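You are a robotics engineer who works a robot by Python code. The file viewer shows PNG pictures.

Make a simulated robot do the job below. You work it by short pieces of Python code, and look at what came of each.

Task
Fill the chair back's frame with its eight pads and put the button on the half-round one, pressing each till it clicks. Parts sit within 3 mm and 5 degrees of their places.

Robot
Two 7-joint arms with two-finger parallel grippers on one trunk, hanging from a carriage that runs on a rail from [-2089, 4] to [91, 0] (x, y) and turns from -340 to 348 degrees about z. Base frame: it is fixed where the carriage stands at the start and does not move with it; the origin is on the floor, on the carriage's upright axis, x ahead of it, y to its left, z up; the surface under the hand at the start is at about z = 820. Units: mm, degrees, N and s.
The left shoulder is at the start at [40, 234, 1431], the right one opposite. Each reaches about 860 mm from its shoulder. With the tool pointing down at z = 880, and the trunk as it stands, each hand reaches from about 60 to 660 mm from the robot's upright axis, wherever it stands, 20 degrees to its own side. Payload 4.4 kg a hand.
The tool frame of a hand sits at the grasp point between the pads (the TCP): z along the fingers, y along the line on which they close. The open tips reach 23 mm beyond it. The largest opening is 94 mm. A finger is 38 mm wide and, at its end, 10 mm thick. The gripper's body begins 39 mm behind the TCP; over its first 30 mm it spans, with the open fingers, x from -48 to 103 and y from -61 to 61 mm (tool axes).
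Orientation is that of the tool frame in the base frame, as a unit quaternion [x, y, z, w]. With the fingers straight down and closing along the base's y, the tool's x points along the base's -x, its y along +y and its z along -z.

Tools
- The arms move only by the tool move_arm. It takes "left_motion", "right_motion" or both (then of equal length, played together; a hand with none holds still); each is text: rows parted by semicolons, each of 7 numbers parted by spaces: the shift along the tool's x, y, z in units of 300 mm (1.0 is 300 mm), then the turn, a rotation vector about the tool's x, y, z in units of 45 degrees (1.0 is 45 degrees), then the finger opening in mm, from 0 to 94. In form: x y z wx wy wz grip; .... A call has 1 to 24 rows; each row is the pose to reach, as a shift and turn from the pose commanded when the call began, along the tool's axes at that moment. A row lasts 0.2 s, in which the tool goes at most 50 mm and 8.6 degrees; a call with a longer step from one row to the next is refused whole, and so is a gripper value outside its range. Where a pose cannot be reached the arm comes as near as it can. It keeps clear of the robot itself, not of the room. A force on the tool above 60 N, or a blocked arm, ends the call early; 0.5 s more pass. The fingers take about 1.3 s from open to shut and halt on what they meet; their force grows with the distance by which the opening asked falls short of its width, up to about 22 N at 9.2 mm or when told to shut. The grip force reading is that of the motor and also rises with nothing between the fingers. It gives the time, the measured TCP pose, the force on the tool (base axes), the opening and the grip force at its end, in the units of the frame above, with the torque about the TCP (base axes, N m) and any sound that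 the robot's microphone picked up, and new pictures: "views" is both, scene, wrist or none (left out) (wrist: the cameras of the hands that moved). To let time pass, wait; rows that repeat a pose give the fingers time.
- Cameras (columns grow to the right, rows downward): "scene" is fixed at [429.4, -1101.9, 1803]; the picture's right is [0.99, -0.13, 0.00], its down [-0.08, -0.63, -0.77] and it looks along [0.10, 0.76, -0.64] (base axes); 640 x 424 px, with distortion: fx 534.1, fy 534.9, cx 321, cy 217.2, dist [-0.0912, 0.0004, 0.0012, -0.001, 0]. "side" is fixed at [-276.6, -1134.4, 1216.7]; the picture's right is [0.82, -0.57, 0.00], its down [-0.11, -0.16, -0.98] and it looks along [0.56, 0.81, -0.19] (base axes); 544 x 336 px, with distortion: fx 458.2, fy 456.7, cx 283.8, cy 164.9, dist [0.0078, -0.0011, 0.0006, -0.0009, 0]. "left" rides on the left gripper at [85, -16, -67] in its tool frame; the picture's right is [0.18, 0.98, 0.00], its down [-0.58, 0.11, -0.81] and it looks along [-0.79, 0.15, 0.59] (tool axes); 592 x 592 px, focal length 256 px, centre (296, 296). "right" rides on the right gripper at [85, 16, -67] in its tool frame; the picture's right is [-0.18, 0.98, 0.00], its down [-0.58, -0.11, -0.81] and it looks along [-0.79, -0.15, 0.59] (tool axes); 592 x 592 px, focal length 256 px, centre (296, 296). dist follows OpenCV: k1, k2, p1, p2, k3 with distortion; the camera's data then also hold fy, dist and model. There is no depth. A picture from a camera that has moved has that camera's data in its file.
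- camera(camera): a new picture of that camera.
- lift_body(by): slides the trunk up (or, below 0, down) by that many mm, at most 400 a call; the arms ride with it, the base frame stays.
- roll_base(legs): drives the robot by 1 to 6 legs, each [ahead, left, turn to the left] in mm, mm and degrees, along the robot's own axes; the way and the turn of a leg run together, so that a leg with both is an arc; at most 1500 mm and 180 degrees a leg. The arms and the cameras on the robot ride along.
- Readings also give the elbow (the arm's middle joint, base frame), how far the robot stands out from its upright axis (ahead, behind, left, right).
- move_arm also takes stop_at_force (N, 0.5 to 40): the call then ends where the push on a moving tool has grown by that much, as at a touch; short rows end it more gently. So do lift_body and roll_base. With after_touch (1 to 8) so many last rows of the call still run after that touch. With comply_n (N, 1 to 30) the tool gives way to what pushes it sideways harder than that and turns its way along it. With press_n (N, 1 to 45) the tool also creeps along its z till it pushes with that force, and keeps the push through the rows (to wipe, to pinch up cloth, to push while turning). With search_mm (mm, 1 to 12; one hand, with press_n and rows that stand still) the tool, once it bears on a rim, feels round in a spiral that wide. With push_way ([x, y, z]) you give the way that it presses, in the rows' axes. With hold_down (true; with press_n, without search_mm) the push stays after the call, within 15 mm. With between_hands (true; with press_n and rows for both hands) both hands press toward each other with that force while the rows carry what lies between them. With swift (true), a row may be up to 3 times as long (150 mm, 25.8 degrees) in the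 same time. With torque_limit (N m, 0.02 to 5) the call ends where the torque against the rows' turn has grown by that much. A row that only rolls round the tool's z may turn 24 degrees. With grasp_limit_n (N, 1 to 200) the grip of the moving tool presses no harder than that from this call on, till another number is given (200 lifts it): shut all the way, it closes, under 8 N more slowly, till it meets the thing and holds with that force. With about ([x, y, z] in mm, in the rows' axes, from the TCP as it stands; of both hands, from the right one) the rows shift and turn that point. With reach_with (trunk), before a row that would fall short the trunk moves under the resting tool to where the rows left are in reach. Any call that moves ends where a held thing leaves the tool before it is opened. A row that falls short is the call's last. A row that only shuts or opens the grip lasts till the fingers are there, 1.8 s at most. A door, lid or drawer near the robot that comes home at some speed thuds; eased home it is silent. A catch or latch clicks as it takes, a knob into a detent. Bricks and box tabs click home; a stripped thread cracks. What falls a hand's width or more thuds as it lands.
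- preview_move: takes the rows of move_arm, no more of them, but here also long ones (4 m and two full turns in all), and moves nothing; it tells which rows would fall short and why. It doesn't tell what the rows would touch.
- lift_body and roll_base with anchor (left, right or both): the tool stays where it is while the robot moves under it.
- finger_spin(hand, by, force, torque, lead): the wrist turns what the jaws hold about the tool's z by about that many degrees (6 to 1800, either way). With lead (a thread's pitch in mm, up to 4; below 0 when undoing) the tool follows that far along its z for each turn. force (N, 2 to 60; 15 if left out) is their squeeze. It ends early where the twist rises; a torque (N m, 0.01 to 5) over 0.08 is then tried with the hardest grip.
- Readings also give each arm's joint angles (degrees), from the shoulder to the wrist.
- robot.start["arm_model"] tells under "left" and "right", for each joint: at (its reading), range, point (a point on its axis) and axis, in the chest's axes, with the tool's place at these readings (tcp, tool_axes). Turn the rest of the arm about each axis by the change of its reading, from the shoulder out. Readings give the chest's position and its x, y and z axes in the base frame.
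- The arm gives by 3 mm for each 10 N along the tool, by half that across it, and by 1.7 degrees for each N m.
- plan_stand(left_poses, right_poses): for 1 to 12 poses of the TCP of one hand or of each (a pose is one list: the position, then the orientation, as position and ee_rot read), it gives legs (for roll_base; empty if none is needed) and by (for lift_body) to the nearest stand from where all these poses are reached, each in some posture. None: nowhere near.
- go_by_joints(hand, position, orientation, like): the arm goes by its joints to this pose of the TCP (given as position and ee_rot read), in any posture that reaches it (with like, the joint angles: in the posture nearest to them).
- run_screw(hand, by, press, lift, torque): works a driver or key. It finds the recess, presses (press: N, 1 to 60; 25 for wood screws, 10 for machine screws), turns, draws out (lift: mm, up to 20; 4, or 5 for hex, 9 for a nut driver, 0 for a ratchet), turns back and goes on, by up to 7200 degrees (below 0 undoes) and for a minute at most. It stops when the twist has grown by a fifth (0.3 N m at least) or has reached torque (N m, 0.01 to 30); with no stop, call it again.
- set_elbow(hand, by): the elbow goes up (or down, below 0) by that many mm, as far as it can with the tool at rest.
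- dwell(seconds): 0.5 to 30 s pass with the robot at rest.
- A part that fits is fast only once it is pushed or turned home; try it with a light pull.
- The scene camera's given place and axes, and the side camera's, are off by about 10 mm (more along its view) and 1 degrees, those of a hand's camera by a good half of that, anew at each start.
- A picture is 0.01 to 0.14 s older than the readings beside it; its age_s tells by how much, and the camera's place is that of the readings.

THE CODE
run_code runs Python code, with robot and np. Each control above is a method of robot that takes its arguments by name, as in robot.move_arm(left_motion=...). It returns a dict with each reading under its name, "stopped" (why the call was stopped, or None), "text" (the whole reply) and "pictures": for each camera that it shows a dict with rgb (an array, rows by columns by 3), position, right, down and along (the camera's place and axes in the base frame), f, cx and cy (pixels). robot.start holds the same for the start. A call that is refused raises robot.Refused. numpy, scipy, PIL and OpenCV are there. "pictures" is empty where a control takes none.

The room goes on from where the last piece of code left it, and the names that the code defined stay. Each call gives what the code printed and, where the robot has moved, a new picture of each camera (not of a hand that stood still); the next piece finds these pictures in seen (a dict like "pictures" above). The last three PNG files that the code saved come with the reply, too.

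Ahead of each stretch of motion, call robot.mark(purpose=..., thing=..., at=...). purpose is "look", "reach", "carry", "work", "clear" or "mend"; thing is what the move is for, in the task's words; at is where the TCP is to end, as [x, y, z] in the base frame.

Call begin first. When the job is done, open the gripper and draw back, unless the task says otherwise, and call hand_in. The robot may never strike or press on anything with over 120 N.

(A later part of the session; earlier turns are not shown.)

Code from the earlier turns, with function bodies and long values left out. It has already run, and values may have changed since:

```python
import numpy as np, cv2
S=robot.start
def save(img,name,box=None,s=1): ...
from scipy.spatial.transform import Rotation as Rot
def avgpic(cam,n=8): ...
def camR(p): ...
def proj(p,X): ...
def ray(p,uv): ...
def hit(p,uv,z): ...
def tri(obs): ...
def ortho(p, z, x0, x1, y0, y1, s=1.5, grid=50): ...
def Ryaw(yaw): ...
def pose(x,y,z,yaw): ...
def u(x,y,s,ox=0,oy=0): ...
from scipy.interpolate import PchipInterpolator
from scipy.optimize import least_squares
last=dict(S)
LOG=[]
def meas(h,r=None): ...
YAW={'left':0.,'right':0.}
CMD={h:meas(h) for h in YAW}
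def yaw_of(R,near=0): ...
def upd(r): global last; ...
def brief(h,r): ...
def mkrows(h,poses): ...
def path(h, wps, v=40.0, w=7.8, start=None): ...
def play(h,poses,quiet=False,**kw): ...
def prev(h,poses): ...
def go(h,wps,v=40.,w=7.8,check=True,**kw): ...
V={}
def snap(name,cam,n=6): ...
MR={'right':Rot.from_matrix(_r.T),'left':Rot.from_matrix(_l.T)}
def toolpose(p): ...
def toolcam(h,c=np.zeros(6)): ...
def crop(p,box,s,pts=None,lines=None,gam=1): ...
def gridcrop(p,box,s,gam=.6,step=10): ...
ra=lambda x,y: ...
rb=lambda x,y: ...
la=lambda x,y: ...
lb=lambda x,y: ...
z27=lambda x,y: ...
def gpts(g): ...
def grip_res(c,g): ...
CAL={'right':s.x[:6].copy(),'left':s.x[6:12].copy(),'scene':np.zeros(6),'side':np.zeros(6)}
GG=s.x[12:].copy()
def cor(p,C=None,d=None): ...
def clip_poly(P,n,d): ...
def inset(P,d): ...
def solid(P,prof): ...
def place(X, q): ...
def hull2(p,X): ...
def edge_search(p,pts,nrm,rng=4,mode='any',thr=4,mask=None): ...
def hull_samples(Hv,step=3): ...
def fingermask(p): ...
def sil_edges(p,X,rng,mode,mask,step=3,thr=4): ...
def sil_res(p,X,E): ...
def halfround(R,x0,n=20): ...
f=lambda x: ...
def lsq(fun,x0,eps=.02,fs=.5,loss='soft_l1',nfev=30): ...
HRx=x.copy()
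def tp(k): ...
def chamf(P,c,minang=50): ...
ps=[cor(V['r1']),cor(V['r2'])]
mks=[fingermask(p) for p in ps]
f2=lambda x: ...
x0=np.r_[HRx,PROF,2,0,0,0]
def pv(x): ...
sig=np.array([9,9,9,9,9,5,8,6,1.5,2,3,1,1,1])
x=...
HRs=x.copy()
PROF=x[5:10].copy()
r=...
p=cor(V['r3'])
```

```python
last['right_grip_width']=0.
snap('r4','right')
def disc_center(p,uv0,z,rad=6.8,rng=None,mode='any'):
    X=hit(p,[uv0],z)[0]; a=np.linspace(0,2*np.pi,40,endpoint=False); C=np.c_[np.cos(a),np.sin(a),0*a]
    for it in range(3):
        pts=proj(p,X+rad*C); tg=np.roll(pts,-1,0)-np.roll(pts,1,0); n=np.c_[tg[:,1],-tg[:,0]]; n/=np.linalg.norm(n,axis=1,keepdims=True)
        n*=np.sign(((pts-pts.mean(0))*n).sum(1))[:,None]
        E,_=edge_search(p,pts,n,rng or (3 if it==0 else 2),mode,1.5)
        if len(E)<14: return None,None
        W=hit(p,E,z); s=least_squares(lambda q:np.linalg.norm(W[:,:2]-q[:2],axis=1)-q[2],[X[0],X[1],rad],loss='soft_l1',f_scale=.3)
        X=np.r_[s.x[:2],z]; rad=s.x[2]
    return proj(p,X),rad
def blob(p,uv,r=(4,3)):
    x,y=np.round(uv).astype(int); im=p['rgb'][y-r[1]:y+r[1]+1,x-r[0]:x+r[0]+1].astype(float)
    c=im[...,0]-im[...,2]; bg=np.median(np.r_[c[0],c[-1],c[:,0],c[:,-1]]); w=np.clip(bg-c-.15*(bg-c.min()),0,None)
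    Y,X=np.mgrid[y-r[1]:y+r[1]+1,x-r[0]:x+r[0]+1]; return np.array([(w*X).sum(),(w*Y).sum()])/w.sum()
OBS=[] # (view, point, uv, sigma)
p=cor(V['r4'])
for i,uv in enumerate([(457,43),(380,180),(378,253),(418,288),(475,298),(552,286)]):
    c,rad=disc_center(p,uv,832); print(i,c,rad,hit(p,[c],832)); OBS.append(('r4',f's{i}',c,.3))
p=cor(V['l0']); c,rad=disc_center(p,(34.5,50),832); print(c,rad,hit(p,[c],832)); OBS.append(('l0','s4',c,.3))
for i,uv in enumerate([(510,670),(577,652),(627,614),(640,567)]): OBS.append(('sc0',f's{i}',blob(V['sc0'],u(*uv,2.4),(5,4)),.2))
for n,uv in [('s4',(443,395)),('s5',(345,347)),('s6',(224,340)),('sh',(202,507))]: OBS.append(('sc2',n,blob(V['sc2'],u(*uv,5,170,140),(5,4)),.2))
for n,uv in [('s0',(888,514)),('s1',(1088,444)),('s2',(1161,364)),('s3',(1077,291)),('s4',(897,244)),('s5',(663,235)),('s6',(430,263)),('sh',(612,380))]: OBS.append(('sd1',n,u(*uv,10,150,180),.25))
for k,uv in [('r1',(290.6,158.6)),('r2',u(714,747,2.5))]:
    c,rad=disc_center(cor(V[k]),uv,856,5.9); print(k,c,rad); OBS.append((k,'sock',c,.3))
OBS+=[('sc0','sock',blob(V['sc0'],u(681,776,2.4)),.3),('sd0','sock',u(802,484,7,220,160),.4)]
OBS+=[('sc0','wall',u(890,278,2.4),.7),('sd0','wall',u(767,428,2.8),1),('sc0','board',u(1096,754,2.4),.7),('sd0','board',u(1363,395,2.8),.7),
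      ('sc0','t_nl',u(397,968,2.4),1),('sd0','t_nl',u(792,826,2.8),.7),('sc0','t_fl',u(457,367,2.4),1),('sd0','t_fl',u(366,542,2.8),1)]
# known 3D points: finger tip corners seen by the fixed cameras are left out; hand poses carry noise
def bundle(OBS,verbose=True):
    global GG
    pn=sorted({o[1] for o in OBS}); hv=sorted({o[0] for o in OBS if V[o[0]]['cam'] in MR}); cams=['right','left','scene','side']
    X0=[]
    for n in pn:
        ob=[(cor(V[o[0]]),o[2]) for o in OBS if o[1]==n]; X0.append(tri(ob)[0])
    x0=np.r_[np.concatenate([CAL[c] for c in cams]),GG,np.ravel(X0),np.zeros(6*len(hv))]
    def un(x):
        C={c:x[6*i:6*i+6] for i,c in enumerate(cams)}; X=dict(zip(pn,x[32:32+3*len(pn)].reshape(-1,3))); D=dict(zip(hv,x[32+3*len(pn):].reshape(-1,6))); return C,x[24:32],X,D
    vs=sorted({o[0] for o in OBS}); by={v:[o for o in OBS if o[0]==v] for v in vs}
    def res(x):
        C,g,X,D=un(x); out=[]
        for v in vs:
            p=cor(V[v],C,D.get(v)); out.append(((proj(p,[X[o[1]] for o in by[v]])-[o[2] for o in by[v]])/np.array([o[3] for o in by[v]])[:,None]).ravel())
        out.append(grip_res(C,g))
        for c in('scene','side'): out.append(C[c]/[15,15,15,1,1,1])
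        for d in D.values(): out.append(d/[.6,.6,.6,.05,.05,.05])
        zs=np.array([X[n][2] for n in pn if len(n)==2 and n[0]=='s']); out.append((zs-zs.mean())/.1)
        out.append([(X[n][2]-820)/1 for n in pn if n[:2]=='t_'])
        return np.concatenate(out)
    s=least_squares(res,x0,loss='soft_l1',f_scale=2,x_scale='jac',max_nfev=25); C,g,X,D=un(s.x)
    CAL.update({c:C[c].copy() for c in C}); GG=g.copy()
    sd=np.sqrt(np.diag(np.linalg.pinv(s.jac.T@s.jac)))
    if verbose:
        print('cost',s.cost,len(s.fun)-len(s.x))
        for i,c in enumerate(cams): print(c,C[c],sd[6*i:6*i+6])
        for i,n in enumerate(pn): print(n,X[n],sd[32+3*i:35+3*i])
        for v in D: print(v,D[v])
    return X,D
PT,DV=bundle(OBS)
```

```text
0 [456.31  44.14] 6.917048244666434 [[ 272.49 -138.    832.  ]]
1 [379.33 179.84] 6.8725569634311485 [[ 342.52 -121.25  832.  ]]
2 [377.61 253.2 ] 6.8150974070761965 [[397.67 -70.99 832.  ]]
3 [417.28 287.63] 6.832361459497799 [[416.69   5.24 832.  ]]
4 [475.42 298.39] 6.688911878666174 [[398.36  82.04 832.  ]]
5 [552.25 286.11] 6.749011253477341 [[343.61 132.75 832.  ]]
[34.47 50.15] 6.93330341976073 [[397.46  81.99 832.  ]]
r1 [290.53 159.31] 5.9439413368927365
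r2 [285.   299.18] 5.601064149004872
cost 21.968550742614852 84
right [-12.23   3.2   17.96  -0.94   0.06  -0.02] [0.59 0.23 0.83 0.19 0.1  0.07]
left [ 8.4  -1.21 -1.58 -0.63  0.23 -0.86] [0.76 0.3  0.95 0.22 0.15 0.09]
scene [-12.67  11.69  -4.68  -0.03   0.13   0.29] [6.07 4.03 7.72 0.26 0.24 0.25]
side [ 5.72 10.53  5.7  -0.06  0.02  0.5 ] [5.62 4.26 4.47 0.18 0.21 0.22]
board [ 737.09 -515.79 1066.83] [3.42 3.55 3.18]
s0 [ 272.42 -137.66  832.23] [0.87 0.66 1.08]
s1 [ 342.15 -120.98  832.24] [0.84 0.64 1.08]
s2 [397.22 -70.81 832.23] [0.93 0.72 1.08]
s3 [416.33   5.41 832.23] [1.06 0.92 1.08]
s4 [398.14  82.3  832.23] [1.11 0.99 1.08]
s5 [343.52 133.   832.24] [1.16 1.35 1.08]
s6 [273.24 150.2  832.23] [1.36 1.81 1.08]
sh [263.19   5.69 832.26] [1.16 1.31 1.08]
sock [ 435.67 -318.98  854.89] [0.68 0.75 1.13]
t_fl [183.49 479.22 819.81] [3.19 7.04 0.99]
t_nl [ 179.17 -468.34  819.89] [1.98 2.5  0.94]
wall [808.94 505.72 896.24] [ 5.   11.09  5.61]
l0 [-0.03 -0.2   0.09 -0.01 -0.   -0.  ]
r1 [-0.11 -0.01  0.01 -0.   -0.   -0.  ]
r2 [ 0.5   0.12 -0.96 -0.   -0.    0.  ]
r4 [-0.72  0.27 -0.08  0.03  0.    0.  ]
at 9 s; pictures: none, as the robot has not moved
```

```python
def solidR(P,rings): return np.vstack([np.c_[Q,np.full(len(Q),z)] for z,Q in [(z,inset(P,d)) for z,d in rings]])
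def cv(k): return cor(V[k],d=DV.get(k))
q=np.array([451.3,-300.3,-130.4]); 
for k,pts in [('r2',[u(548,68,4,190,50),u(591,110,4,190,50),u(608,165,4,190,50)]),('r3',[u(633,38,3.5,150,50),u(680,74,3.5,150,50),u(697,125,3.5,150,50)])]:
    for uv in pts:
        print(k,[Rot.from_euler('z',-q[2],degrees=True).apply(hit(cv(k),[uv],z)[0]-[q[0],q[1],820]).round(1) for z in (820,825,830,835)])
save(np.hstack([crop(V['r2'],(270,55,360,175),9,gam=.6),crop(V['r2'],(270,240,360,360),9,gam=.6)]),'a.png')
save(np.hstack([crop(V['r4'],(0,130,80,345),6,gam=.7),crop(V['r4'],(135,185,235,400),6,gam=.7)]),'b.png')
save(crop(V['r4'],(315,320,515,405),8,gam=.7),'c.png')
```

```text
r2 [array([  2.3, -53.8,   0. ]), array([  2.5, -55. ,   5. ]), array([  2.8, -56.2,  10. ]), array([  3. , -57.5,  15. ])]
r2 [array([ -0.4, -51.1,   0. ]), array([ -0. , -52.5,   5. ]), array([  0.4, -53.9,  10. ]), array([  0.8, -55.2,  15. ])]
r2 [array([ -1.4, -47.9,   0. ]), array([ -1. , -49.4,   5. ]), array([ -0.5, -51. ,  10. ]), array([ -0.1, -52.5,  15. ])]
r3 [array([  3.2, -53.6,   0. ]), array([  3.5, -54.8,   5. ]), array([  3.8, -55.9,  10. ]), array([  4.1, -57.1,  15. ])]
r3 [array([ -0.1, -50.9,   0. ]), array([  0.4, -52.2,   5. ]), array([  0.9, -53.6,  10. ]), array([  1.4, -54.9,  15. ])]
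r3 [array([ -1.3, -47.6,   0. ]), array([ -0.7, -49.1,   5. ]), array([ -0.1, -50.6,  10. ]), array([  0.4, -52.1,  15. ])]
at 9 s; pictures: a.png, b.png, c.png
```

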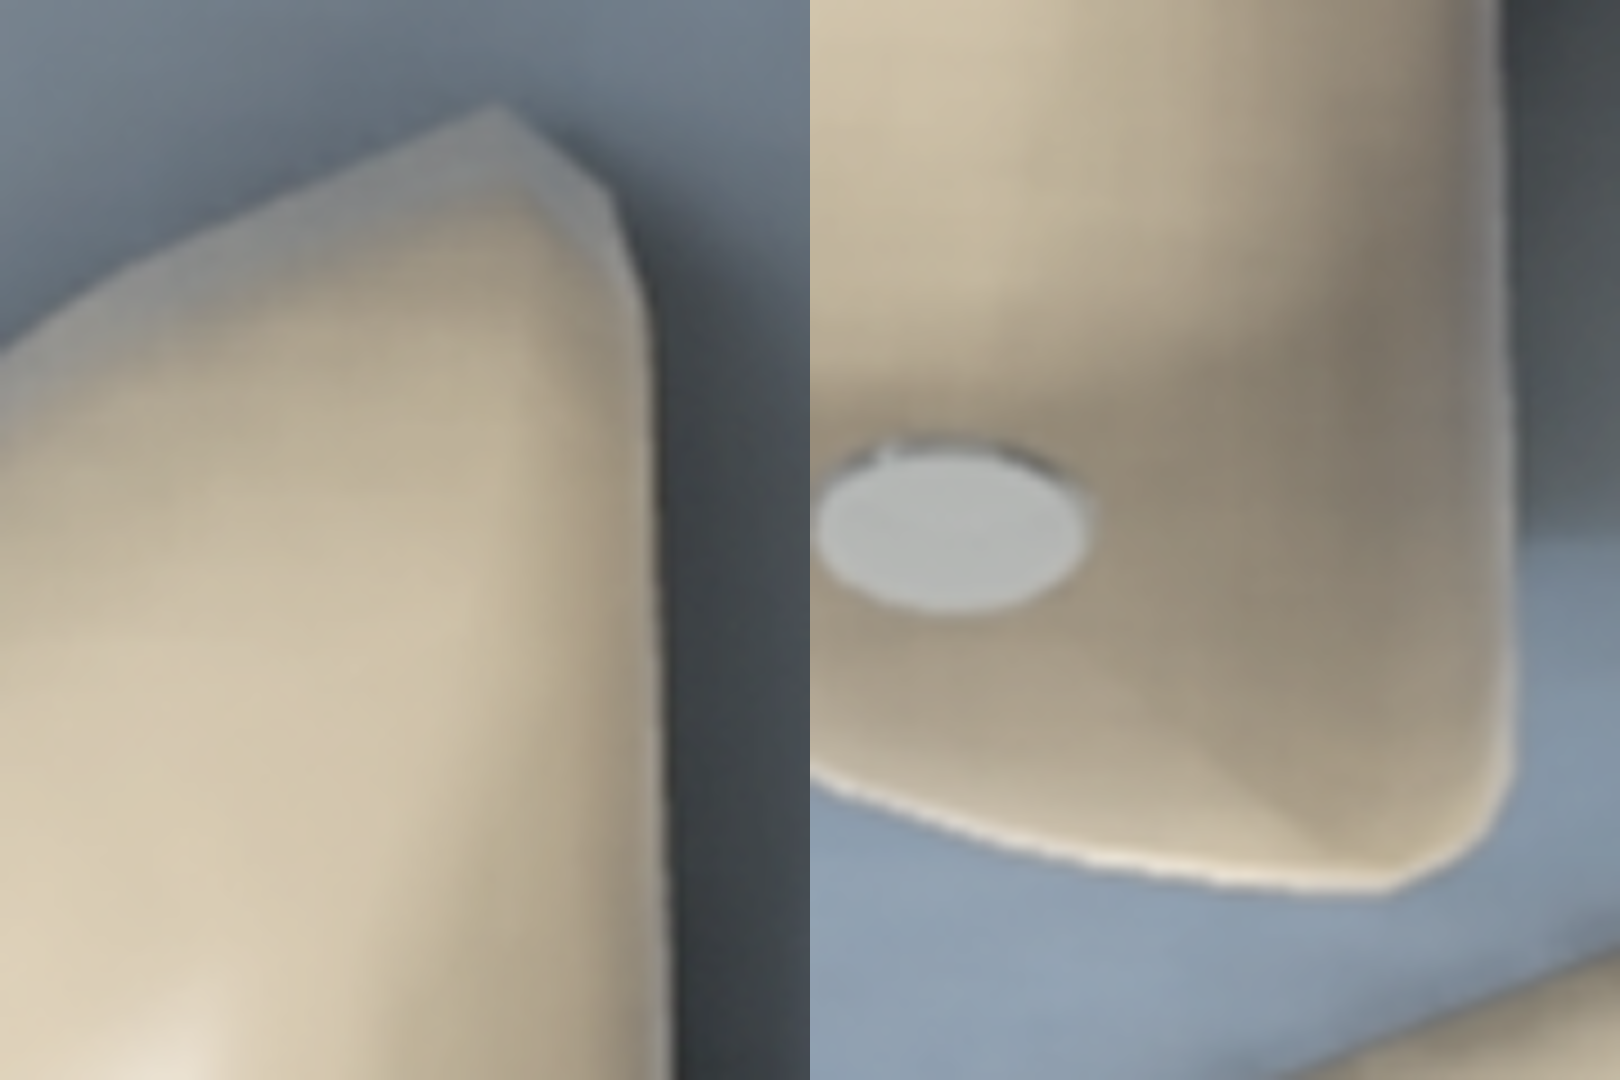

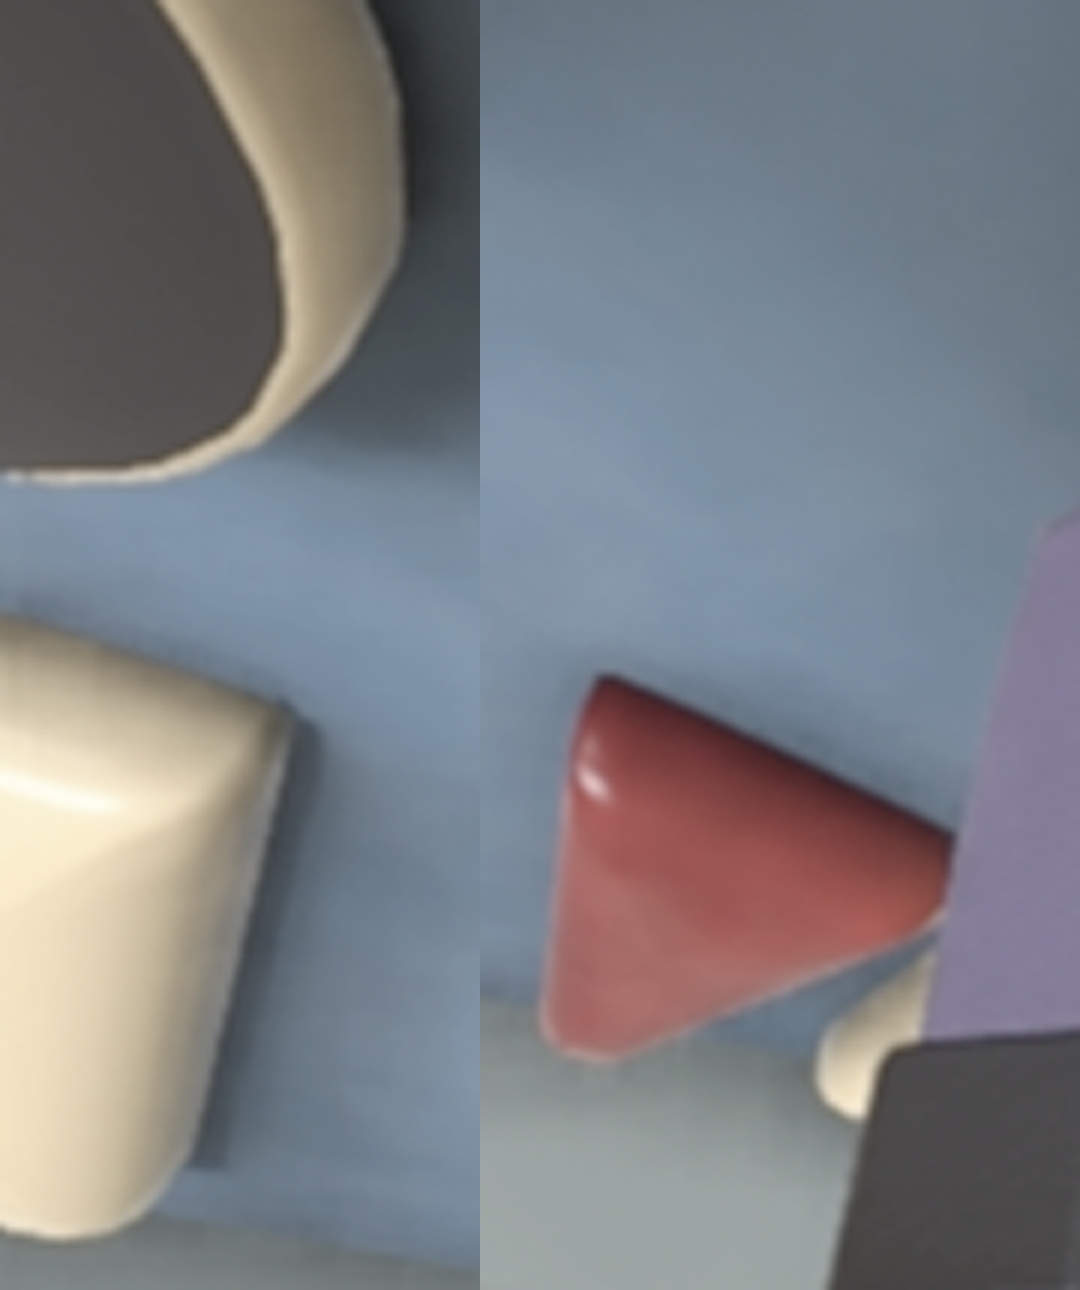

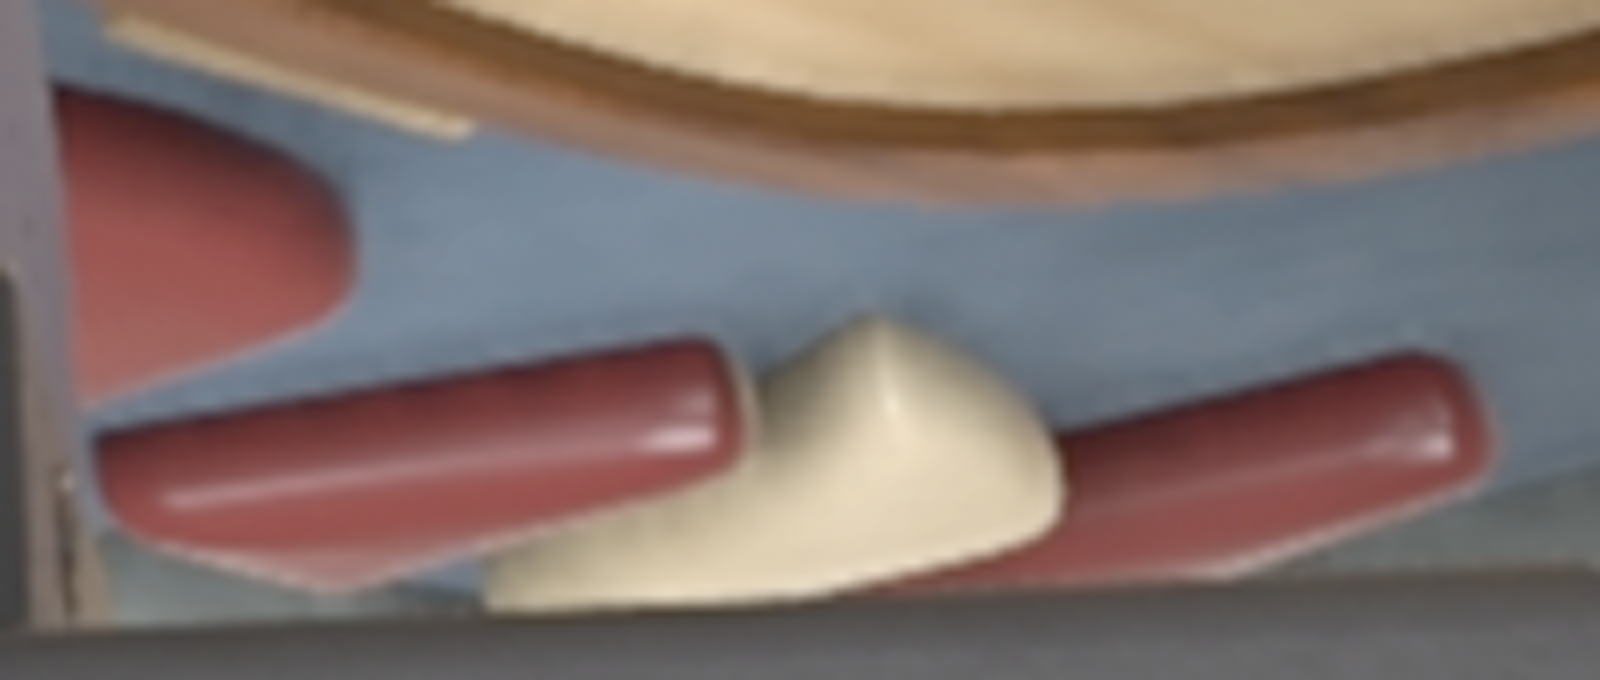

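```python
def ringsof(r): return [(0,r[0]),(r[1],0),(r[2],r[3]),(r[4],r[5]),(r[6],r[7]),(r[8],r[9])]
def flipX(X,H): return X*[1,-1,-1]+[0,0,H]
views=['r1','r2','r3','r4','sc0','sc4']
mk={k:fingermask(V[k]) for k in views}
print(hit(cv('sc4'),[u(195,470,12,240,305),u(765,372,12,240,305)],854))
res_n={}
for n in (12,14,16,20):
    x0=np.r_[451.5,-300.8,-130.4, 55.4,-.3,2, 2,4,20,.5,27,3,32,8,34,14, 0,0,0,0, 426,-374,95.]
    sig=np.r_[9,9,9,9,9,2, 2,5,6,3,4,3,2,3,.7,3, 1.5,1.5,1,1, 30,30,30]
    def mdl(x):
        X=solidR(chamf(halfround(x[3],x[4],n),x[5]),ringsof(x[6:16])); A=place(X,[x[0],x[1],820,x[2]])
        B=place(X,[x[0]+x[16],x[1]+x[17],820+x[18],x[2]+x[19]]); U=place(flipX(X,x[14]),[x[20],x[21],820,x[22]])
        return dict(r1=A,r2=A,r3=B,r4=U,sc0=A,sc4=U)
    a,b=hit(cv('sc4'),[u(195,470,12,240,305),u(765,372,12,240,305)],854); x0[20:22]=(a+b)[:2]/2-[0,2]; x0[22]=90+np.degrees(np.arctan2(*(b-a)[[1,0]]))
    x=x0.copy(); pp={k:cv(k) for k in views}
    for rng in(7,4,3):
        M=mdl(x); Es={k:sil_edges(pp[k],M[k],rng if k[0]=='r' else 3,'rb',mk[k],thr=2.) for k in views}
        def rs(x):
            M=mdl(x); return np.concatenate([sil_res(pp[k],M[k],Es[k]) for k in views]+[(x-x0)/sig*.5])
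        s=lsq(rs,x,nfev=15); x=s.x
    print(n,s.cost,len(s.fun),x); res_n[n]=(x.copy(),mdl(x))
```

```text
[[ 372.43 -367.13  854.  ]
 [ 476.82 -359.29  854.  ]]
12 63.705259821972604 740 [ 452.4  -300.7  -130.45   56.39   -0.35    2.62    0.95    4.3    18.52    1.08   25.77    4.31   30.04    9.48   33.07   15.45   -0.1    -0.64    0.64    0.05  424.24
 -365.19   94.19]
14 59.711103263065496 740 [ 452.44 -300.81 -130.43   56.17   -0.25    2.38    0.96    3.07   18.24    0.86   25.52    4.08   30.01    9.41   33.21   15.8    -0.09   -0.66    0.63    0.04  424.14
 -365.02   93.11]
16 53.27921348654775 741 [ 452.59 -300.5  -130.46   56.38   -0.01    2.55    1.09    4.36   19.13    1.07   25.74    4.25   29.79    9.     33.11   15.6    -0.09   -0.68    0.6     0.02  424.31
 -365.34   94.08]
20 53.56944163119895 739 [ 452.52 -300.64 -130.44   56.21   -0.09    2.38    0.95    3.84   18.61    0.93   25.31    3.96   29.63    8.74   33.13   15.63   -0.09   -0.67    0.62    0.04  424.18
 -365.22   93.17]
at 9 s; pictures: none, as the robot has not moved
```

```python
x,M=res_n[16]
save(np.hstack([crop(pp[k],b,3,lines=[hull2(pp[k],M[k])[0]],gam=.6) for k,b in [('r2',(190,30,370,360)),('r3',(190,30,370,360)),('r4',(0,0,120,330))]]),'a.png')
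save(crop(V['r3'],(180,190,400,350),7,gam=.5),'b.png')
```

```text
at 9 s; pictures: a.png, b.png
```

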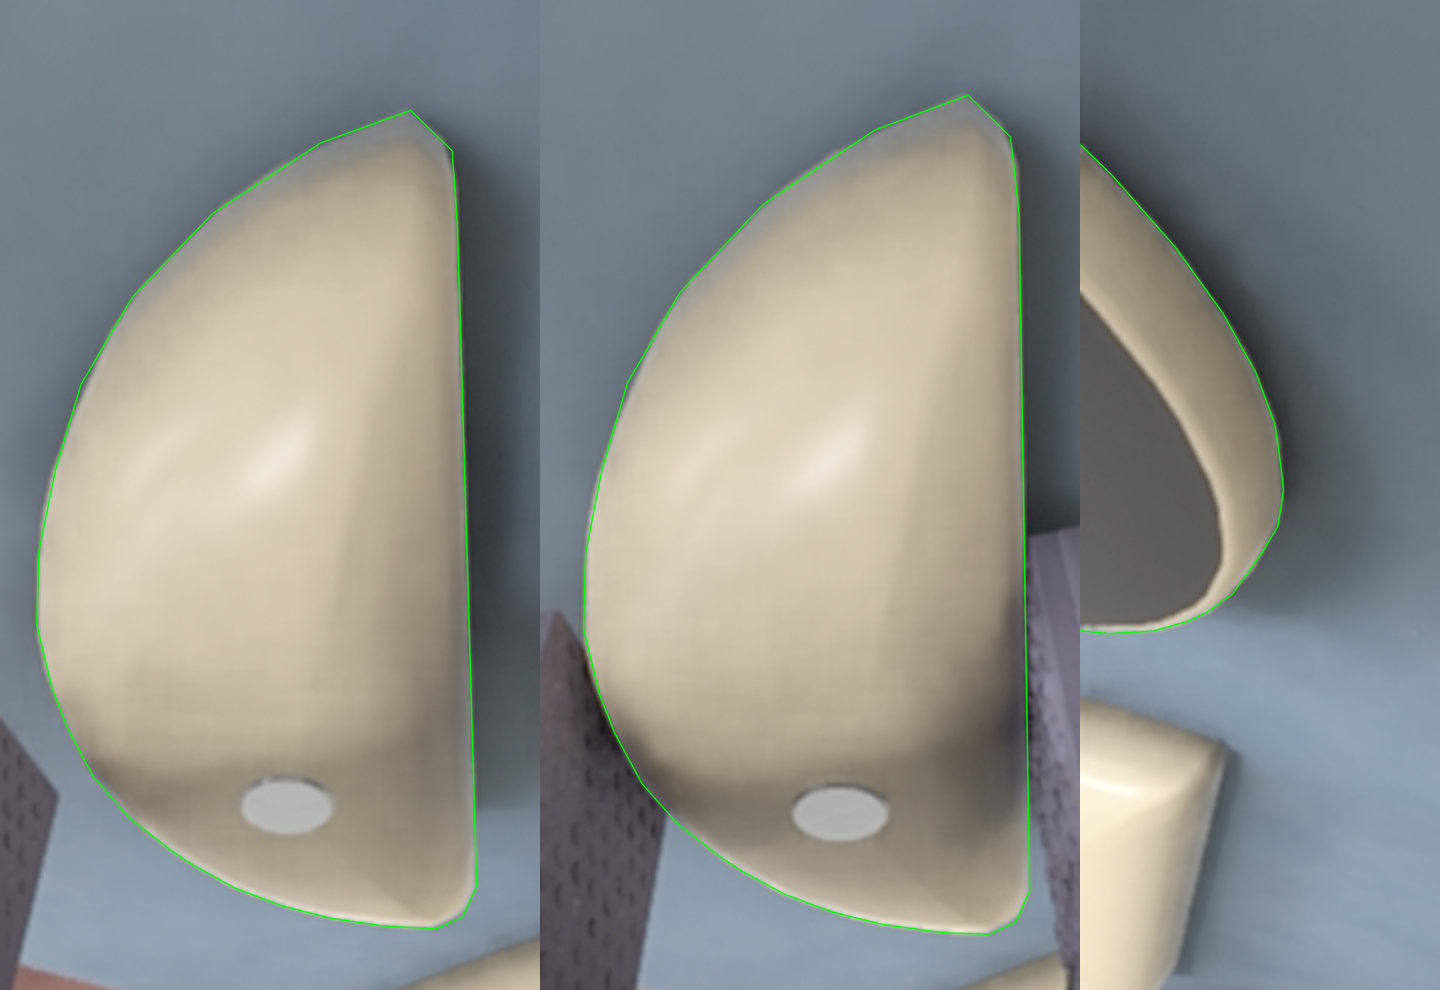

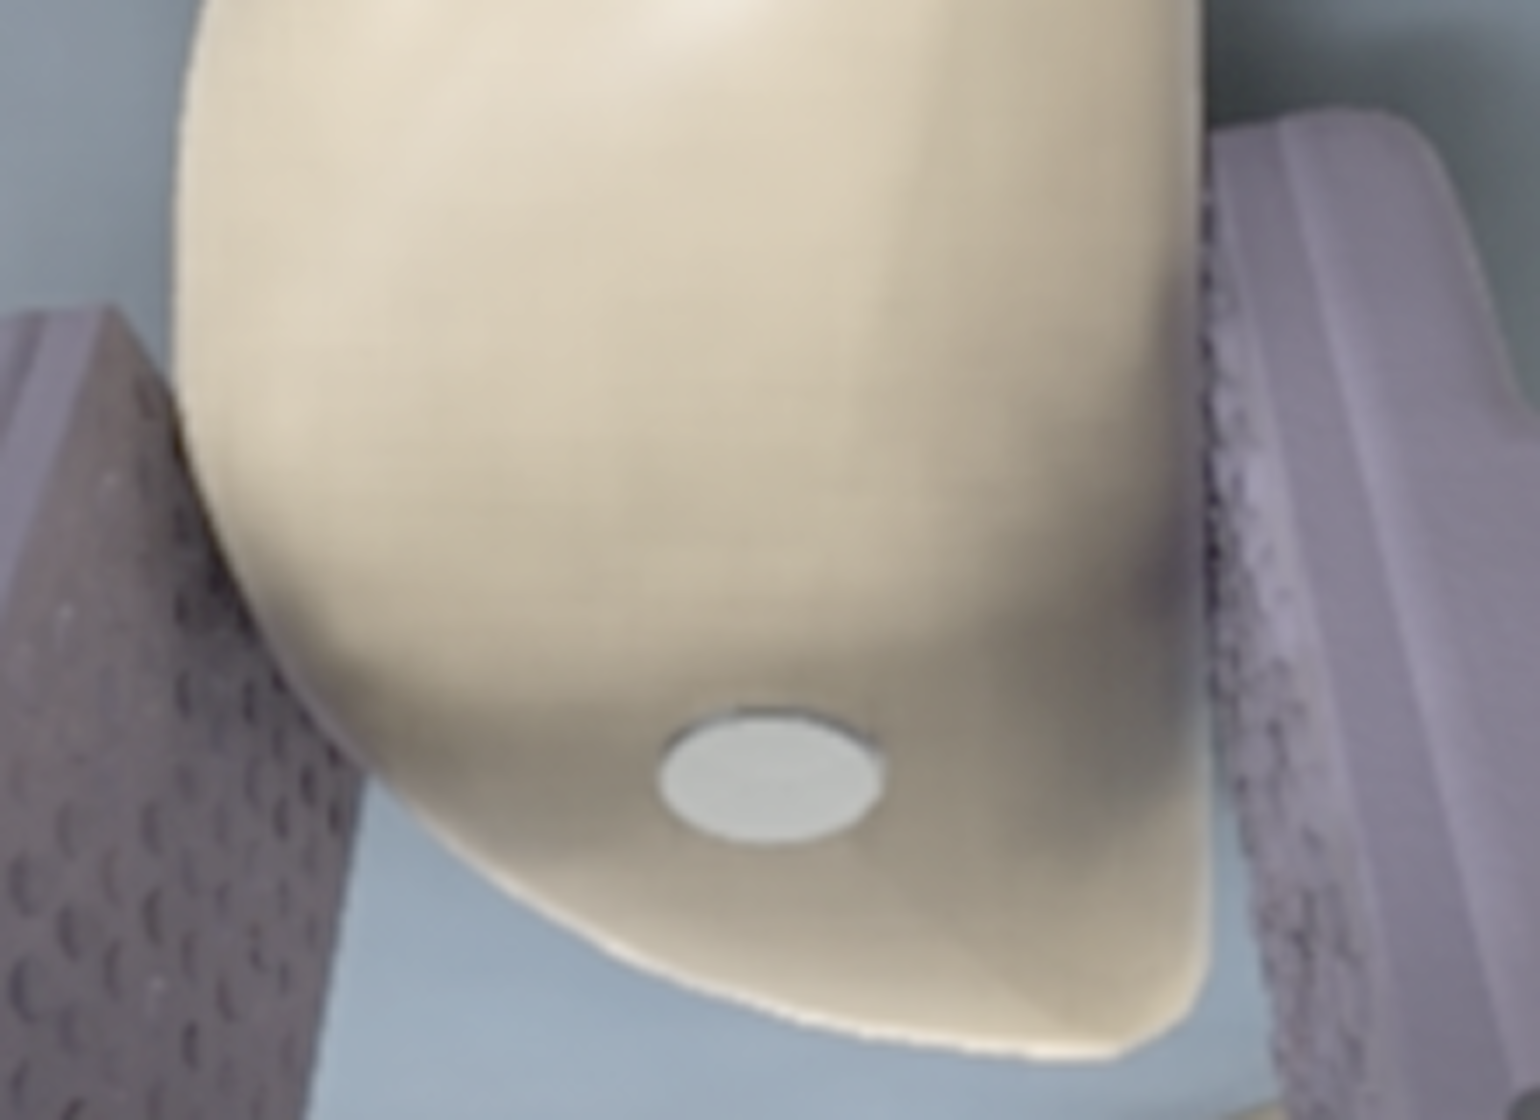

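```python
RINGS=ringsof(res_n[16][0][6:16]); HRP=chamf(halfround(56.4,0,16),2.5); HRX=solidR(HRP,RINGS)
AM=S['arm_model']
def fk(h,q):
    m=AM[h]; R=np.eye(3); t=np.zeros(3); pts=[];axs=[]
    for i in range(7):
        a=np.array(m['axis'][i]); a=a/np.linalg.norm(a); p=np.array(m['point'][i]); pts.append(R@p+t); axs.append(R@a)
        Ri=Rot.from_rotvec(a*np.radians(q[i]-m['at'][i])).as_matrix(); t=t+R@(p-Ri@p); R=R@Ri
    return R@np.array(m['tcp'])+t, Rot.from_matrix(R@np.array(m['tool_axes']).T), np.array(pts), np.array(axs)
def simik(h,q,poses,chest=None,W=np.ones(7),yawc=0):
    chest=np.array(last['chest position'] if chest is None else chest,float); q=np.array(q,float); out=[]; lim=np.array(AM[h]['range']); Rc=Rot.from_euler('z',yawc,degrees=True)
    for p,R in poses:
        p=Rc.inv().apply(p-chest); R=Rc.inv()*R
        for it in range(12):
            t,Rt,pts,axs=fk(h,q); e=np.r_[(p-t)/1000,(R*Rt.inv()).as_rotvec()*.3]
            if np.linalg.norm(e)<1e-4: break
            J=np.vstack([np.cross(axs,(t-pts)/1000).T,axs.T*.3]); w=W.copy()
            for _ in range(3):
                Jw=J*w; dq=w*(Jw.T@np.linalg.solve(Jw@Jw.T+1e-5*np.eye(6),e)); qn=q+np.degrees(dq); bad=((qn<lim[:,0])|(qn>lim[:,1]))&(w>0)&((q<=lim[:,0]+1e-6)|(q>=lim[:,1]-1e-6))
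                if not bad.any(): break
                w[bad]=0
            q=np.clip(qn,lim[:,0],lim[:,1])
        t,Rt,pts,axs=fk(h,q); out.append(np.r_[q,Rc.apply(pts[3])+chest,np.linalg.norm(p-t),np.degrees((R*Rt.inv()).magnitude())])
    return np.array(out)
def PR(ps): return [(np.array(a[:3],float),Ryaw(a[3])) for a in ps]
q=S['right_joint angles']
ps=path('right',[(425,-308,985,-39,94)],start=[570,-177,1114,0,94]); print(simik('right',q,PR(ps))[-1],LOG[0]['right_joint angles'],LOG[0]['right_elbow'])
ps=path('right',[(433,-320,858,-40,94)],start=[425,-308,985,-39,94]); print(simik('right',LOG[0]['right_joint angles'],PR(ps))[-1],LOG[1]['right_joint angles'],LOG[1]['right_elbow'])
ps=path('right',[(430,-316,905,-35,0),(351,-190,953,39,0)],start=[433,-320,858,-40,94]); print(simik('right',LOG[2]['right_joint angles'],PR(ps))[-1],LOG[3]['right_joint angles'],LOG[3]['right_elbow'])
```

```text
[  10.96   35.58  -24.21  103.54   37.15  -97.34   66.67  127.54 -442.62 1130.1     0.      0.  ] [14.8, 41.7, -32.6, 103.8, 42.7, -92.5, 72.2] [140.1, -473.3, 1156.2]
[  14.3    34.02  -36.54   80.69   37.03  -75.37   64.2   143.79 -429.26 1126.36    0.      0.  ] [14.0, 33.7, -35.9, 80.8, 36.7, -75.7, 64.0] [144.1, -431.4, 1123.9]
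[  20.47   39.81  -58.42  111.92   37.76  -87.96   18.86  162.1  -454.45 1151.26    0.05    0.  ] [20.6, 40.0, -58.6, 111.9, 37.8, -87.7, 18.6] [162.4, -455.6, 1149.7]
at 9 s; pictures: none, as the robot has not moved
```

```python
from scipy.spatial.transform import Slerp
def gpath(start,wps,v=40.,w=7.8):
    # general poses: (pos,Rot,grip); returns list of rows on a flowing path
    W=[start]+list(wps); P=np.array([a[0] for a in W],float); Rs=Rot.concatenate([a[1] for a in W]); G=np.array([a[2] for a in W],float)
    ang=np.degrees((Rs[:-1].inv()*Rs[1:]).magnitude())
    seg=np.maximum(np.maximum(np.linalg.norm(np.diff(P,axis=0),axis=1)/v,ang/w),.05); t=np.r_[0,np.cumsum(seg)]
    fp=PchipInterpolator(t,P,axis=0); sl=Slerp(t,Rs); tt=np.linspace(0,t[-1],500); D=fp(tt); RR=sl(tt)
    c=np.r_[0,np.cumsum(np.maximum(np.maximum(np.linalg.norm(np.diff(D,axis=0),axis=1)/v,np.degrees((RR[:-1].inv()*RR[1:]).magnitude())/w),1e-6))]
    n=2
    while True:
        k=np.arange(n); st=np.minimum(1,np.minimum((k+1)*.45,(n-k)*.35))
        if st.sum()>=c[-1]: break
        n+=1
    ts=np.clip(np.interp(np.cumsum(st)/st.sum()*c[-1],c,tt),0,t[-1])
    return [(fp(a),sl(a),float(np.interp(a,t,G))) for a in ts]
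def Rside(az,roll):
    # tool z level, pointing to azimuth az; roll 0: camera on top
    return Rot.from_euler('z',az,degrees=True)*Rot.from_euler('y',-90,degrees=True)*Ryaw(0)*Rot.from_euler('z',roll,degrees=True)
ch=np.array([88,0,1431.]); Rc=Rot.from_euler('z',-10,degrees=True)
st=(Rc.apply([392,313,1061])+[88,0,0],Ryaw(-10),94)
for az in(-50,-70,-90):
  for c in [(400,-90,965)]:
    for r0,r1 in[(90,-90),(90,270)]:
        d=Rside(az,0).apply([0,0,1]); a=gpath(st,[(np.array(c)-d*110,Rside(az,r0),50),(np.array(c)-d*22,Rside(az,r0),50)])
        b=[(a[-1][0],Rside(az,r),0) for r in np.linspace(r0,r1,12)]
        o=simik('left',S['left_joint angles'],[x[:2] for x in a+b],ch,yawc=-10)
        print(az,c,r0,r1,Rside(az,r0).apply([1,0,0]),'\n  ',o[len(a)-1],'\n  ',o[-1],'max elbow y',o[:,8].max())
```

```text
-50 (400, -90, 965) 90 -90 [ 0.77  0.64 -0.  ] 
   [  -6.54   21.05  -57.22   97.5  -120.23  -22.59   38.19  163.47  336.27 1072.42    0.      0.  ] 
   [ -29.43  -14.36  -10.06   97.51  -80.23   36.67  146.22    2.57  153.33 1101.08    0.01    0.  ] max elbow y 467.17901511984445
-50 (400, -90, 965) 90 270 [ 0.77  0.64 -0.  ] 
   [  -6.54   21.05  -57.22   97.5  -120.23  -22.59   38.19  163.47  336.27 1072.42    0.      0.  ] 
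   [ -16.1    13.27  -42.14   97.49 -164.    -13.82 -106.85  100.56  302.27 1069.71    0.01    0.  ] max elbow y 467.17901511984445
-70 (400, -90, 965) 90 -90 [ 0.94  0.34 -0.  ] 
   [ -15.37   11.04  -30.89   96.21  -66.12   30.22  -25.68  106.5   291.49 1066.49    0.      0.  ] 
   [  -0.09   26.03  -57.66   96.21    1.3    16.18  102.25  208.4   359.5  1082.84    0.      0.  ] max elbow y 475.6448298760046
-70 (400, -90, 965) 90 270 [ 0.94  0.34 -0.  ] 
   [ -15.37   11.04  -30.89   96.21  -66.12   30.22  -25.68  106.5   291.49 1066.49    0.      0.  ] 
   [  14.5    31.15  -79.06   96.19 -127.11  -23.82 -119.3   285.77  373.11 1106.78    0.      0.  ] max elbow y 475.6448298760046
-90 (400, -90, 965) 90 -90 [ 1.  0. -0.] 
   [   9.43   28.17  -61.4    91.01  -32.59   30.28  -38.69  264.48  361.79 1094.96    0.      0.  ] 
   [  34.39   31.96  -99.02   90.99   33.56   30.52   90.91  379.79  361.18 1152.48    0.      0.  ] max elbow y 487.51351855989395
-90 (400, -90, 965) 90 270 [ 1.  0. -0.] 
   [   9.43   28.17  -61.4    91.01  -32.59   30.28  -38.69  264.48  361.79 1094.96    0.      0.  ] 
   [ -13.1    47.67  -67.64  113.76 -120.69   -0.53 -163.29  163.11  486.05 1161.77  227.6    30.59] max elbow y 487.51351855989395
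at 9 s; pictures: none, as the robot has not moved
```

```python
for az in(-80,-100,-120):
  for c in [(400,-90,965),(430,-60,1000)]:
    for r0,r1 in[(-90,90),(-90,-270)]:
        d=Rside(az,0).apply([0,0,1]); a=gpath(st,[(np.array(c)-d*110,Rside(az,r0),50),(np.array(c)-d*22,Rside(az,r0),50)])
        b=[(a[-1][0],Rside(az,r),0) for r in np.linspace(r0,r1,24)]
        o=simik('left',S['left_joint angles'],[x[:2] for x in a+b],ch,yawc=-10)
        print(az,c,r0,r1,'\n  ',o[len(a)-1].round(),'\n  ',o[-1].round(),'max elbow y',o[:len(a),8].max().round(),o[len(a):,8].max().round())
```

```text
-80 (400, -90, 965) -90 90 
   [ -19.  -13.   -1.   94.   82.  -70.  -15.   67.  153. 1076.    0.    0.] 
   [  68.  147. -147.  144.  164.  -82. -172.  -81.  490. 1523.  551.   70.] max elbow y 395.0 490.0
-80 (400, -90, 965) -90 -270 
   [ -19.  -13.   -1.   94.   82.  -70.  -15.   67.  153. 1076.    0.    0.] 
   [ -18.  -23.    9.   94.   73.  -81.  162.   67.   98. 1092.    0.    0.] max elbow y 395.0 153.0
-80 (430, -60, 1000) -90 90 
   [ -17.  -13.    3.  100.   80.  -75.   -8.   81.  156. 1072.    0.    0.] 
   [ -10.  -23.   15.  108.   71.  -91. -172.  113.   92. 1083.   75.    6.] max elbow y 395.0 193.0
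-80 (430, -60, 1000) -90 -270 
   [ -17.  -13.    3.  100.   80.  -75.   -8.   81.  156. 1072.    0.    0.] 
   [ -15.  -23.   13.  100.   72.  -86.  170.   84.   97. 1088.    0.    0.] max elbow y 395.0 156.0
-100 (400, -90, 965) -90 90 
   [  -9.   -9.   -2.   87.   81.  -87.  -12.  129.  167. 1062.    0.    0.] 
   [ -25.  -10.    8.   96.   68.  -91. -172.   32.  188. 1083.  152.   33.] max elbow y 393.0 347.0
-100 (400, -90, 965) -90 -270 
   [  -9.   -9.   -2.   87.   81.  -87.  -12.  129.  167. 1062.    0.    0.] 
   [  -9.  -19.   10.   87.   70.  -98.  165.  125.  110. 1076.    0.    0.] max elbow y 393.0 167.0
-100 (430, -60, 1000) -90 90 
   [  -7.   -8.    1.   92.   82.  -92.   -5.  145.  173. 1059.    0.    0.] 
   [ 121.  147. -147.  144.  164.  115. -172.  -39.  482. 1252.  622.  164.] max elbow y 393.0 482.0
-100 (430, -60, 1000) -90 -270 
   [  -7.   -8.    1.   92.   82.  -92.   -5.  145.  173. 1059.    0.    0.] 
   [  -6.  -19.   14.   92.   71. -104.  172.  143.  110. 1074.    0.    0.] max elbow y 393.0 173.0
-120 (400, -90, 965) -90 90 
   [   1.   -7.   -7.   77.   81. -102.  -12.  196.  170. 1060.    0.    0.] 
   [ -13.    4.   -6.   95.   91.  -80. -172.  117.  257. 1060.   82.   30.] max elbow y 391.0 303.0
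-120 (400, -90, 965) -90 -270 
   [   1.   -7.   -7.   77.   81. -102.  -12.  196.  170. 1060.    0.    0.] 
   [   1.  -15.    5.   77.   70. -111.  166.  187.  125. 1069.    0.    0.] max elbow y 391.0 170.0
-120 (430, -60, 1000) -90 90 
   [   3.   -5.   -3.   82.   83. -106.   -5.  211.  180. 1060.    0.    0.] 
   [  71.   21. -144.   94.   40.   55.  -83.  511.  283. 1290.   62.    2.] max elbow y 392.0 543.0
-120 (430, -60, 1000) -90 -270 
   [   3.   -5.   -3.   82.   83. -106.   -5.  211.  180. 1060.    0.    0.] 
   [   3.  -13.    8.   81.   73. -115.  172.  204.  133. 1068.    2.    0.] max elbow y 392.0 180.0
at 9 s; pictures: none, as the robot has not moved
```

```python
REL=Rot.from_matrix(np.array([[0,1,0],[0,0,1],[1,0,0.]]).T)
def RHand(yaw,pitch,tilt=0): return Ryaw(yaw)*Rot.from_euler('y',-pitch,degrees=True)*Rot.from_euler('x',tilt,degrees=True)
Rz=lambda a:Rot.from_euler('z',a,degrees=True)
str_=(Rc.apply([351,-190,953])+[88,0,0],Ryaw(29),0)
def margin(h,o): 
    lim=np.array(AM[h]['range']); return np.minimum(o[:,:7]-lim[:,0],lim[:,1]-o[:,:7]).min(0)
for yaw in(75,90):
  for pitch,tilt in[(30,0),(45,0),(45,15),(45,-15)]:
    for c in [(420,-100,960)]:
        RH=RHand(yaw,pitch,tilt); RL=RH*REL; d=RL.apply([0,0,1]); c=np.array(c,float)
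        a=gpath(st,[(c-d*110,RL,50),(c-d*22,RL,50)]); o1=simik('left',S['left_joint angles'],[x[:2] for x in a],ch,yawc=-10)
        sg=1 if o1[-1,6]>0 else -1
        o2=simik('left',o1[-1,:7],[(a[-1][0],RL*Rz(sg*r)) for r in np.linspace(0,180,24)],ch,yawc=-10)
        b=gpath(str_,[((424,-337,930),Ryaw(4),0),((424,-337,853),Ryaw(4),0),((424,-330,900),Ryaw(4),0),(c-RH.apply([0,0,16]),RH,0)]); o3=simik('right',last['right_joint angles'],[x[:2] for x in b],ch,yawc=-10)
        print(yaw,pitch,tilt,sg,RH.apply([0,0,1]),d,'\n  L',o1[-1].round(),'\n  L',o2[-1].round(),'max elbow y',o1[:,8].max().round(),o2[:,8].max().round(),'\n  R',o3[-1].round())
```

```text
75 30 0 1 [ 0.13  0.48 -0.87] [-0.22 -0.84 -0.5 ] 
  L [  -5.   -5.  -14.   98.   53.  -85.    8.  161.  184. 1057.    0.    0.] 
  L [   6.   17.  -40.   98.   71.  -61. -159.  247.  300. 1072.    0.    0.] max elbow y 386.0 300.0 
  R [  24.   34.  -66.  112.   46.  -62.  -22.  197. -444. 1137.    0.    0.]
75 45 0 1 [ 0.18  0.68 -0.71] [-0.18 -0.68 -0.71] 
  L [  -2.   -2.  -22.  103.   40.  -87.   20.  177.  196. 1056.    0.    0.] 
  L [  21.   24.  -60.  103.   59.  -56. -134.  327.  327. 1106.    0.    0.] max elbow y 385.0 327.0 
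  R [  21.   37.  -64.  109.   58.  -45.  -35.  172. -461. 1141.    0.    0.]
75 45 15 1 [ 0.43  0.59 -0.68] [-0.18 -0.68 -0.71] 
  L [  -1.    1.  -25.  103.   42.  -84.    7.  188.  213. 1056.    0.    0.] 
  L [  23.   25.  -63.  103.   60.  -54. -147.  337.  330. 1113.    0.    0.] max elbow y 385.0 330.0 
  R [  16.   38.  -65.  114.   29.  -38.  -13.  147. -461. 1135.    0.    0.]
75 45 -15 1 [-0.07  0.73 -0.68] [-0.18 -0.68 -0.71] 
  L [  -3.   -4.  -20.  103.   38.  -88.   33.  170.  185. 1057.    0.    0.] 
  L [  19.   24.  -59.  103.   58.  -58. -120.  320.  324. 1102.    0.    0.] max elbow y 387.0 324.0 
  R [  22.   34.  -59.  102.   78.  -59.  -50.  192. -443. 1135.    0.    0.]
90 30 0 1 [ 0.    0.5  -0.87] [-0.   -0.87 -0.5 ] 
  L [ -12.   -8.  -12.  104.   48.  -75.   14.  115.  176. 1062.    0.    0.] 
  L [   8.   24.  -51.  104.   61.  -40. -138.  256.  341. 1085.    0.    0.] max elbow y 387.0 341.0 
  R [  28.   33.  -67.  108.   57.  -65.  -39.  217. -444. 1145.    0.    0.]
90 45 0 1 [ 0.    0.71 -0.71] [-0.   -0.71 -0.71] 
  L [  -8.   -5.  -21.  107.   32.  -79.   28.  136.  188. 1058.    0.    0.] 
  L [  24.   28.  -71.  108.   43.  -45. -105.  344.  347. 1122.    0.    0.] max elbow y 386.0 347.0 
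  R [  24.   36.  -64.  104.   73.  -53.  -55.  194. -455. 1143.    0.    0.]
90 45 15 1 [ 0.26  0.68 -0.68] [ 0.   -0.71 -0.71] 
  L [  -7.   -1.  -24.  107.   34.  -76.   17.  149.  209. 1056.    0.    0.] 
  L [  28.   29.  -75.  108.   42.  -43. -116.  359.  349. 1133.    0.    0.] max elbow y 387.0 349.0 
  R [  22.   39.  -69.  110.   52.  -38.  -38.  175. -472. 1151.    0.    0.]
90 45 -15 1 [-0.26  0.68 -0.68] [-0.   -0.71 -0.71] 
  L [  -9.   -7.  -18.  107.   31.  -81.   40.  127.  173. 1061.    0.    0.] 
  L [  22.   27.  -68.  108.   43.  -47.  -93.  332.  344. 1115.    0.    0.] max elbow y 388.0 344.0 
  R [  26.   30.  -60.   96.   84.  -70.  -63.  219. -429. 1136.    0.    0.]
at 9 s; pictures: none, as the robot has not moved
```

```python
def sync(h,use_cam=True):
    p,R=meas(h)
    if use_cam:
        q=robot.camera(camera=h)['pictures'][h]; q['cam']=h; t,R=toolpose(q); p=(p+t)/2
    CMD[h]=(p,R); YAW[h]=yaw_of(R,YAW[h])
robot.mark(purpose='mend',thing='half-round pad',at=[422,-337,853])
r=robot.roll_base(legs=[[88,0,-10]]); upd(r); print(r['text'])
sync('left');sync('right')
if not r['stopped']:
    r=go('right',[(420,-337,925,4,80)],v=28,w=6)
    snap('r5','right'); tp('r5')
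```

```text
time_s: 10.1
left_position: [526.0, 240.5, 1061.4]
left_ee_rot: [0.086, 0.996, 0.0, 0.0]
left_wrist_force: [0.8, 1.2, -0.7]
left_ft_torque: [0.02, -0.02, 0.01]
left_grip_width: 94.0
left_grip_force: 0.1
left_joint angles: [5.9, 30.2, -9.4, 118.1, 34.2, -115.0, 23.5]
left_elbow: [263.3, 395.6, 1108.6]
right_position: [399.7, -247.9, 952.4]
right_ee_rot: [-0.253, 0.967, 0.0, 0.0]
right_wrist_force: [-0.4, -0.8, -0.2]
right_ft_torque: [-0.01, 0.04, 0.0]
right_grip_width: 0.2
right_grip_force: 17.3
right_joint angles: [20.6, 40.0, -58.6, 111.9, 37.8, -87.7, 18.7]
right_elbow: [169.6, -477.0, 1150.9]
trunk travel left (down, up): [-568.0, 202.0]
robot x, y, heading: [86.8, 0.0, -9.8]
stands out: [444.0, 94.0, 495.0, 534.0]
chest position: [86.8, -0.4, 1432.5]
chest axes: [[0.9851, -0.1722, -0.0003], [0.1722, 0.9851, 0.0001], [0.0003, -0.0001, 1.0]]
t=11.7 right p=[ 422.1 -338.9  925.6] yaw=4.01 tilt=[-0.01  0.23] F=[-0.3, 0.2, 0.5] T=[0.0, -0.02, 0.01] w=79.8 gf=0.1
   j=[16.6, 44.1, -48.8, 102.1, 41.7, -80.6, 29.2] elbow=[143.2, -492.1, 1163.5] out=[444.0, 94.0, 495.0, 562.0] chest=[86.5, -0.7, 1432.0] stopped=None {"right joints allow a turn about the tool's z of": [200.0, -220.0]}
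r5 cam-derived [ 420.19 -338.26  926.92] 3.91 [-0.09  0.26] cmd [ 420. -337.  925.]
at 12 s; pictures: scene, right, left, side
```

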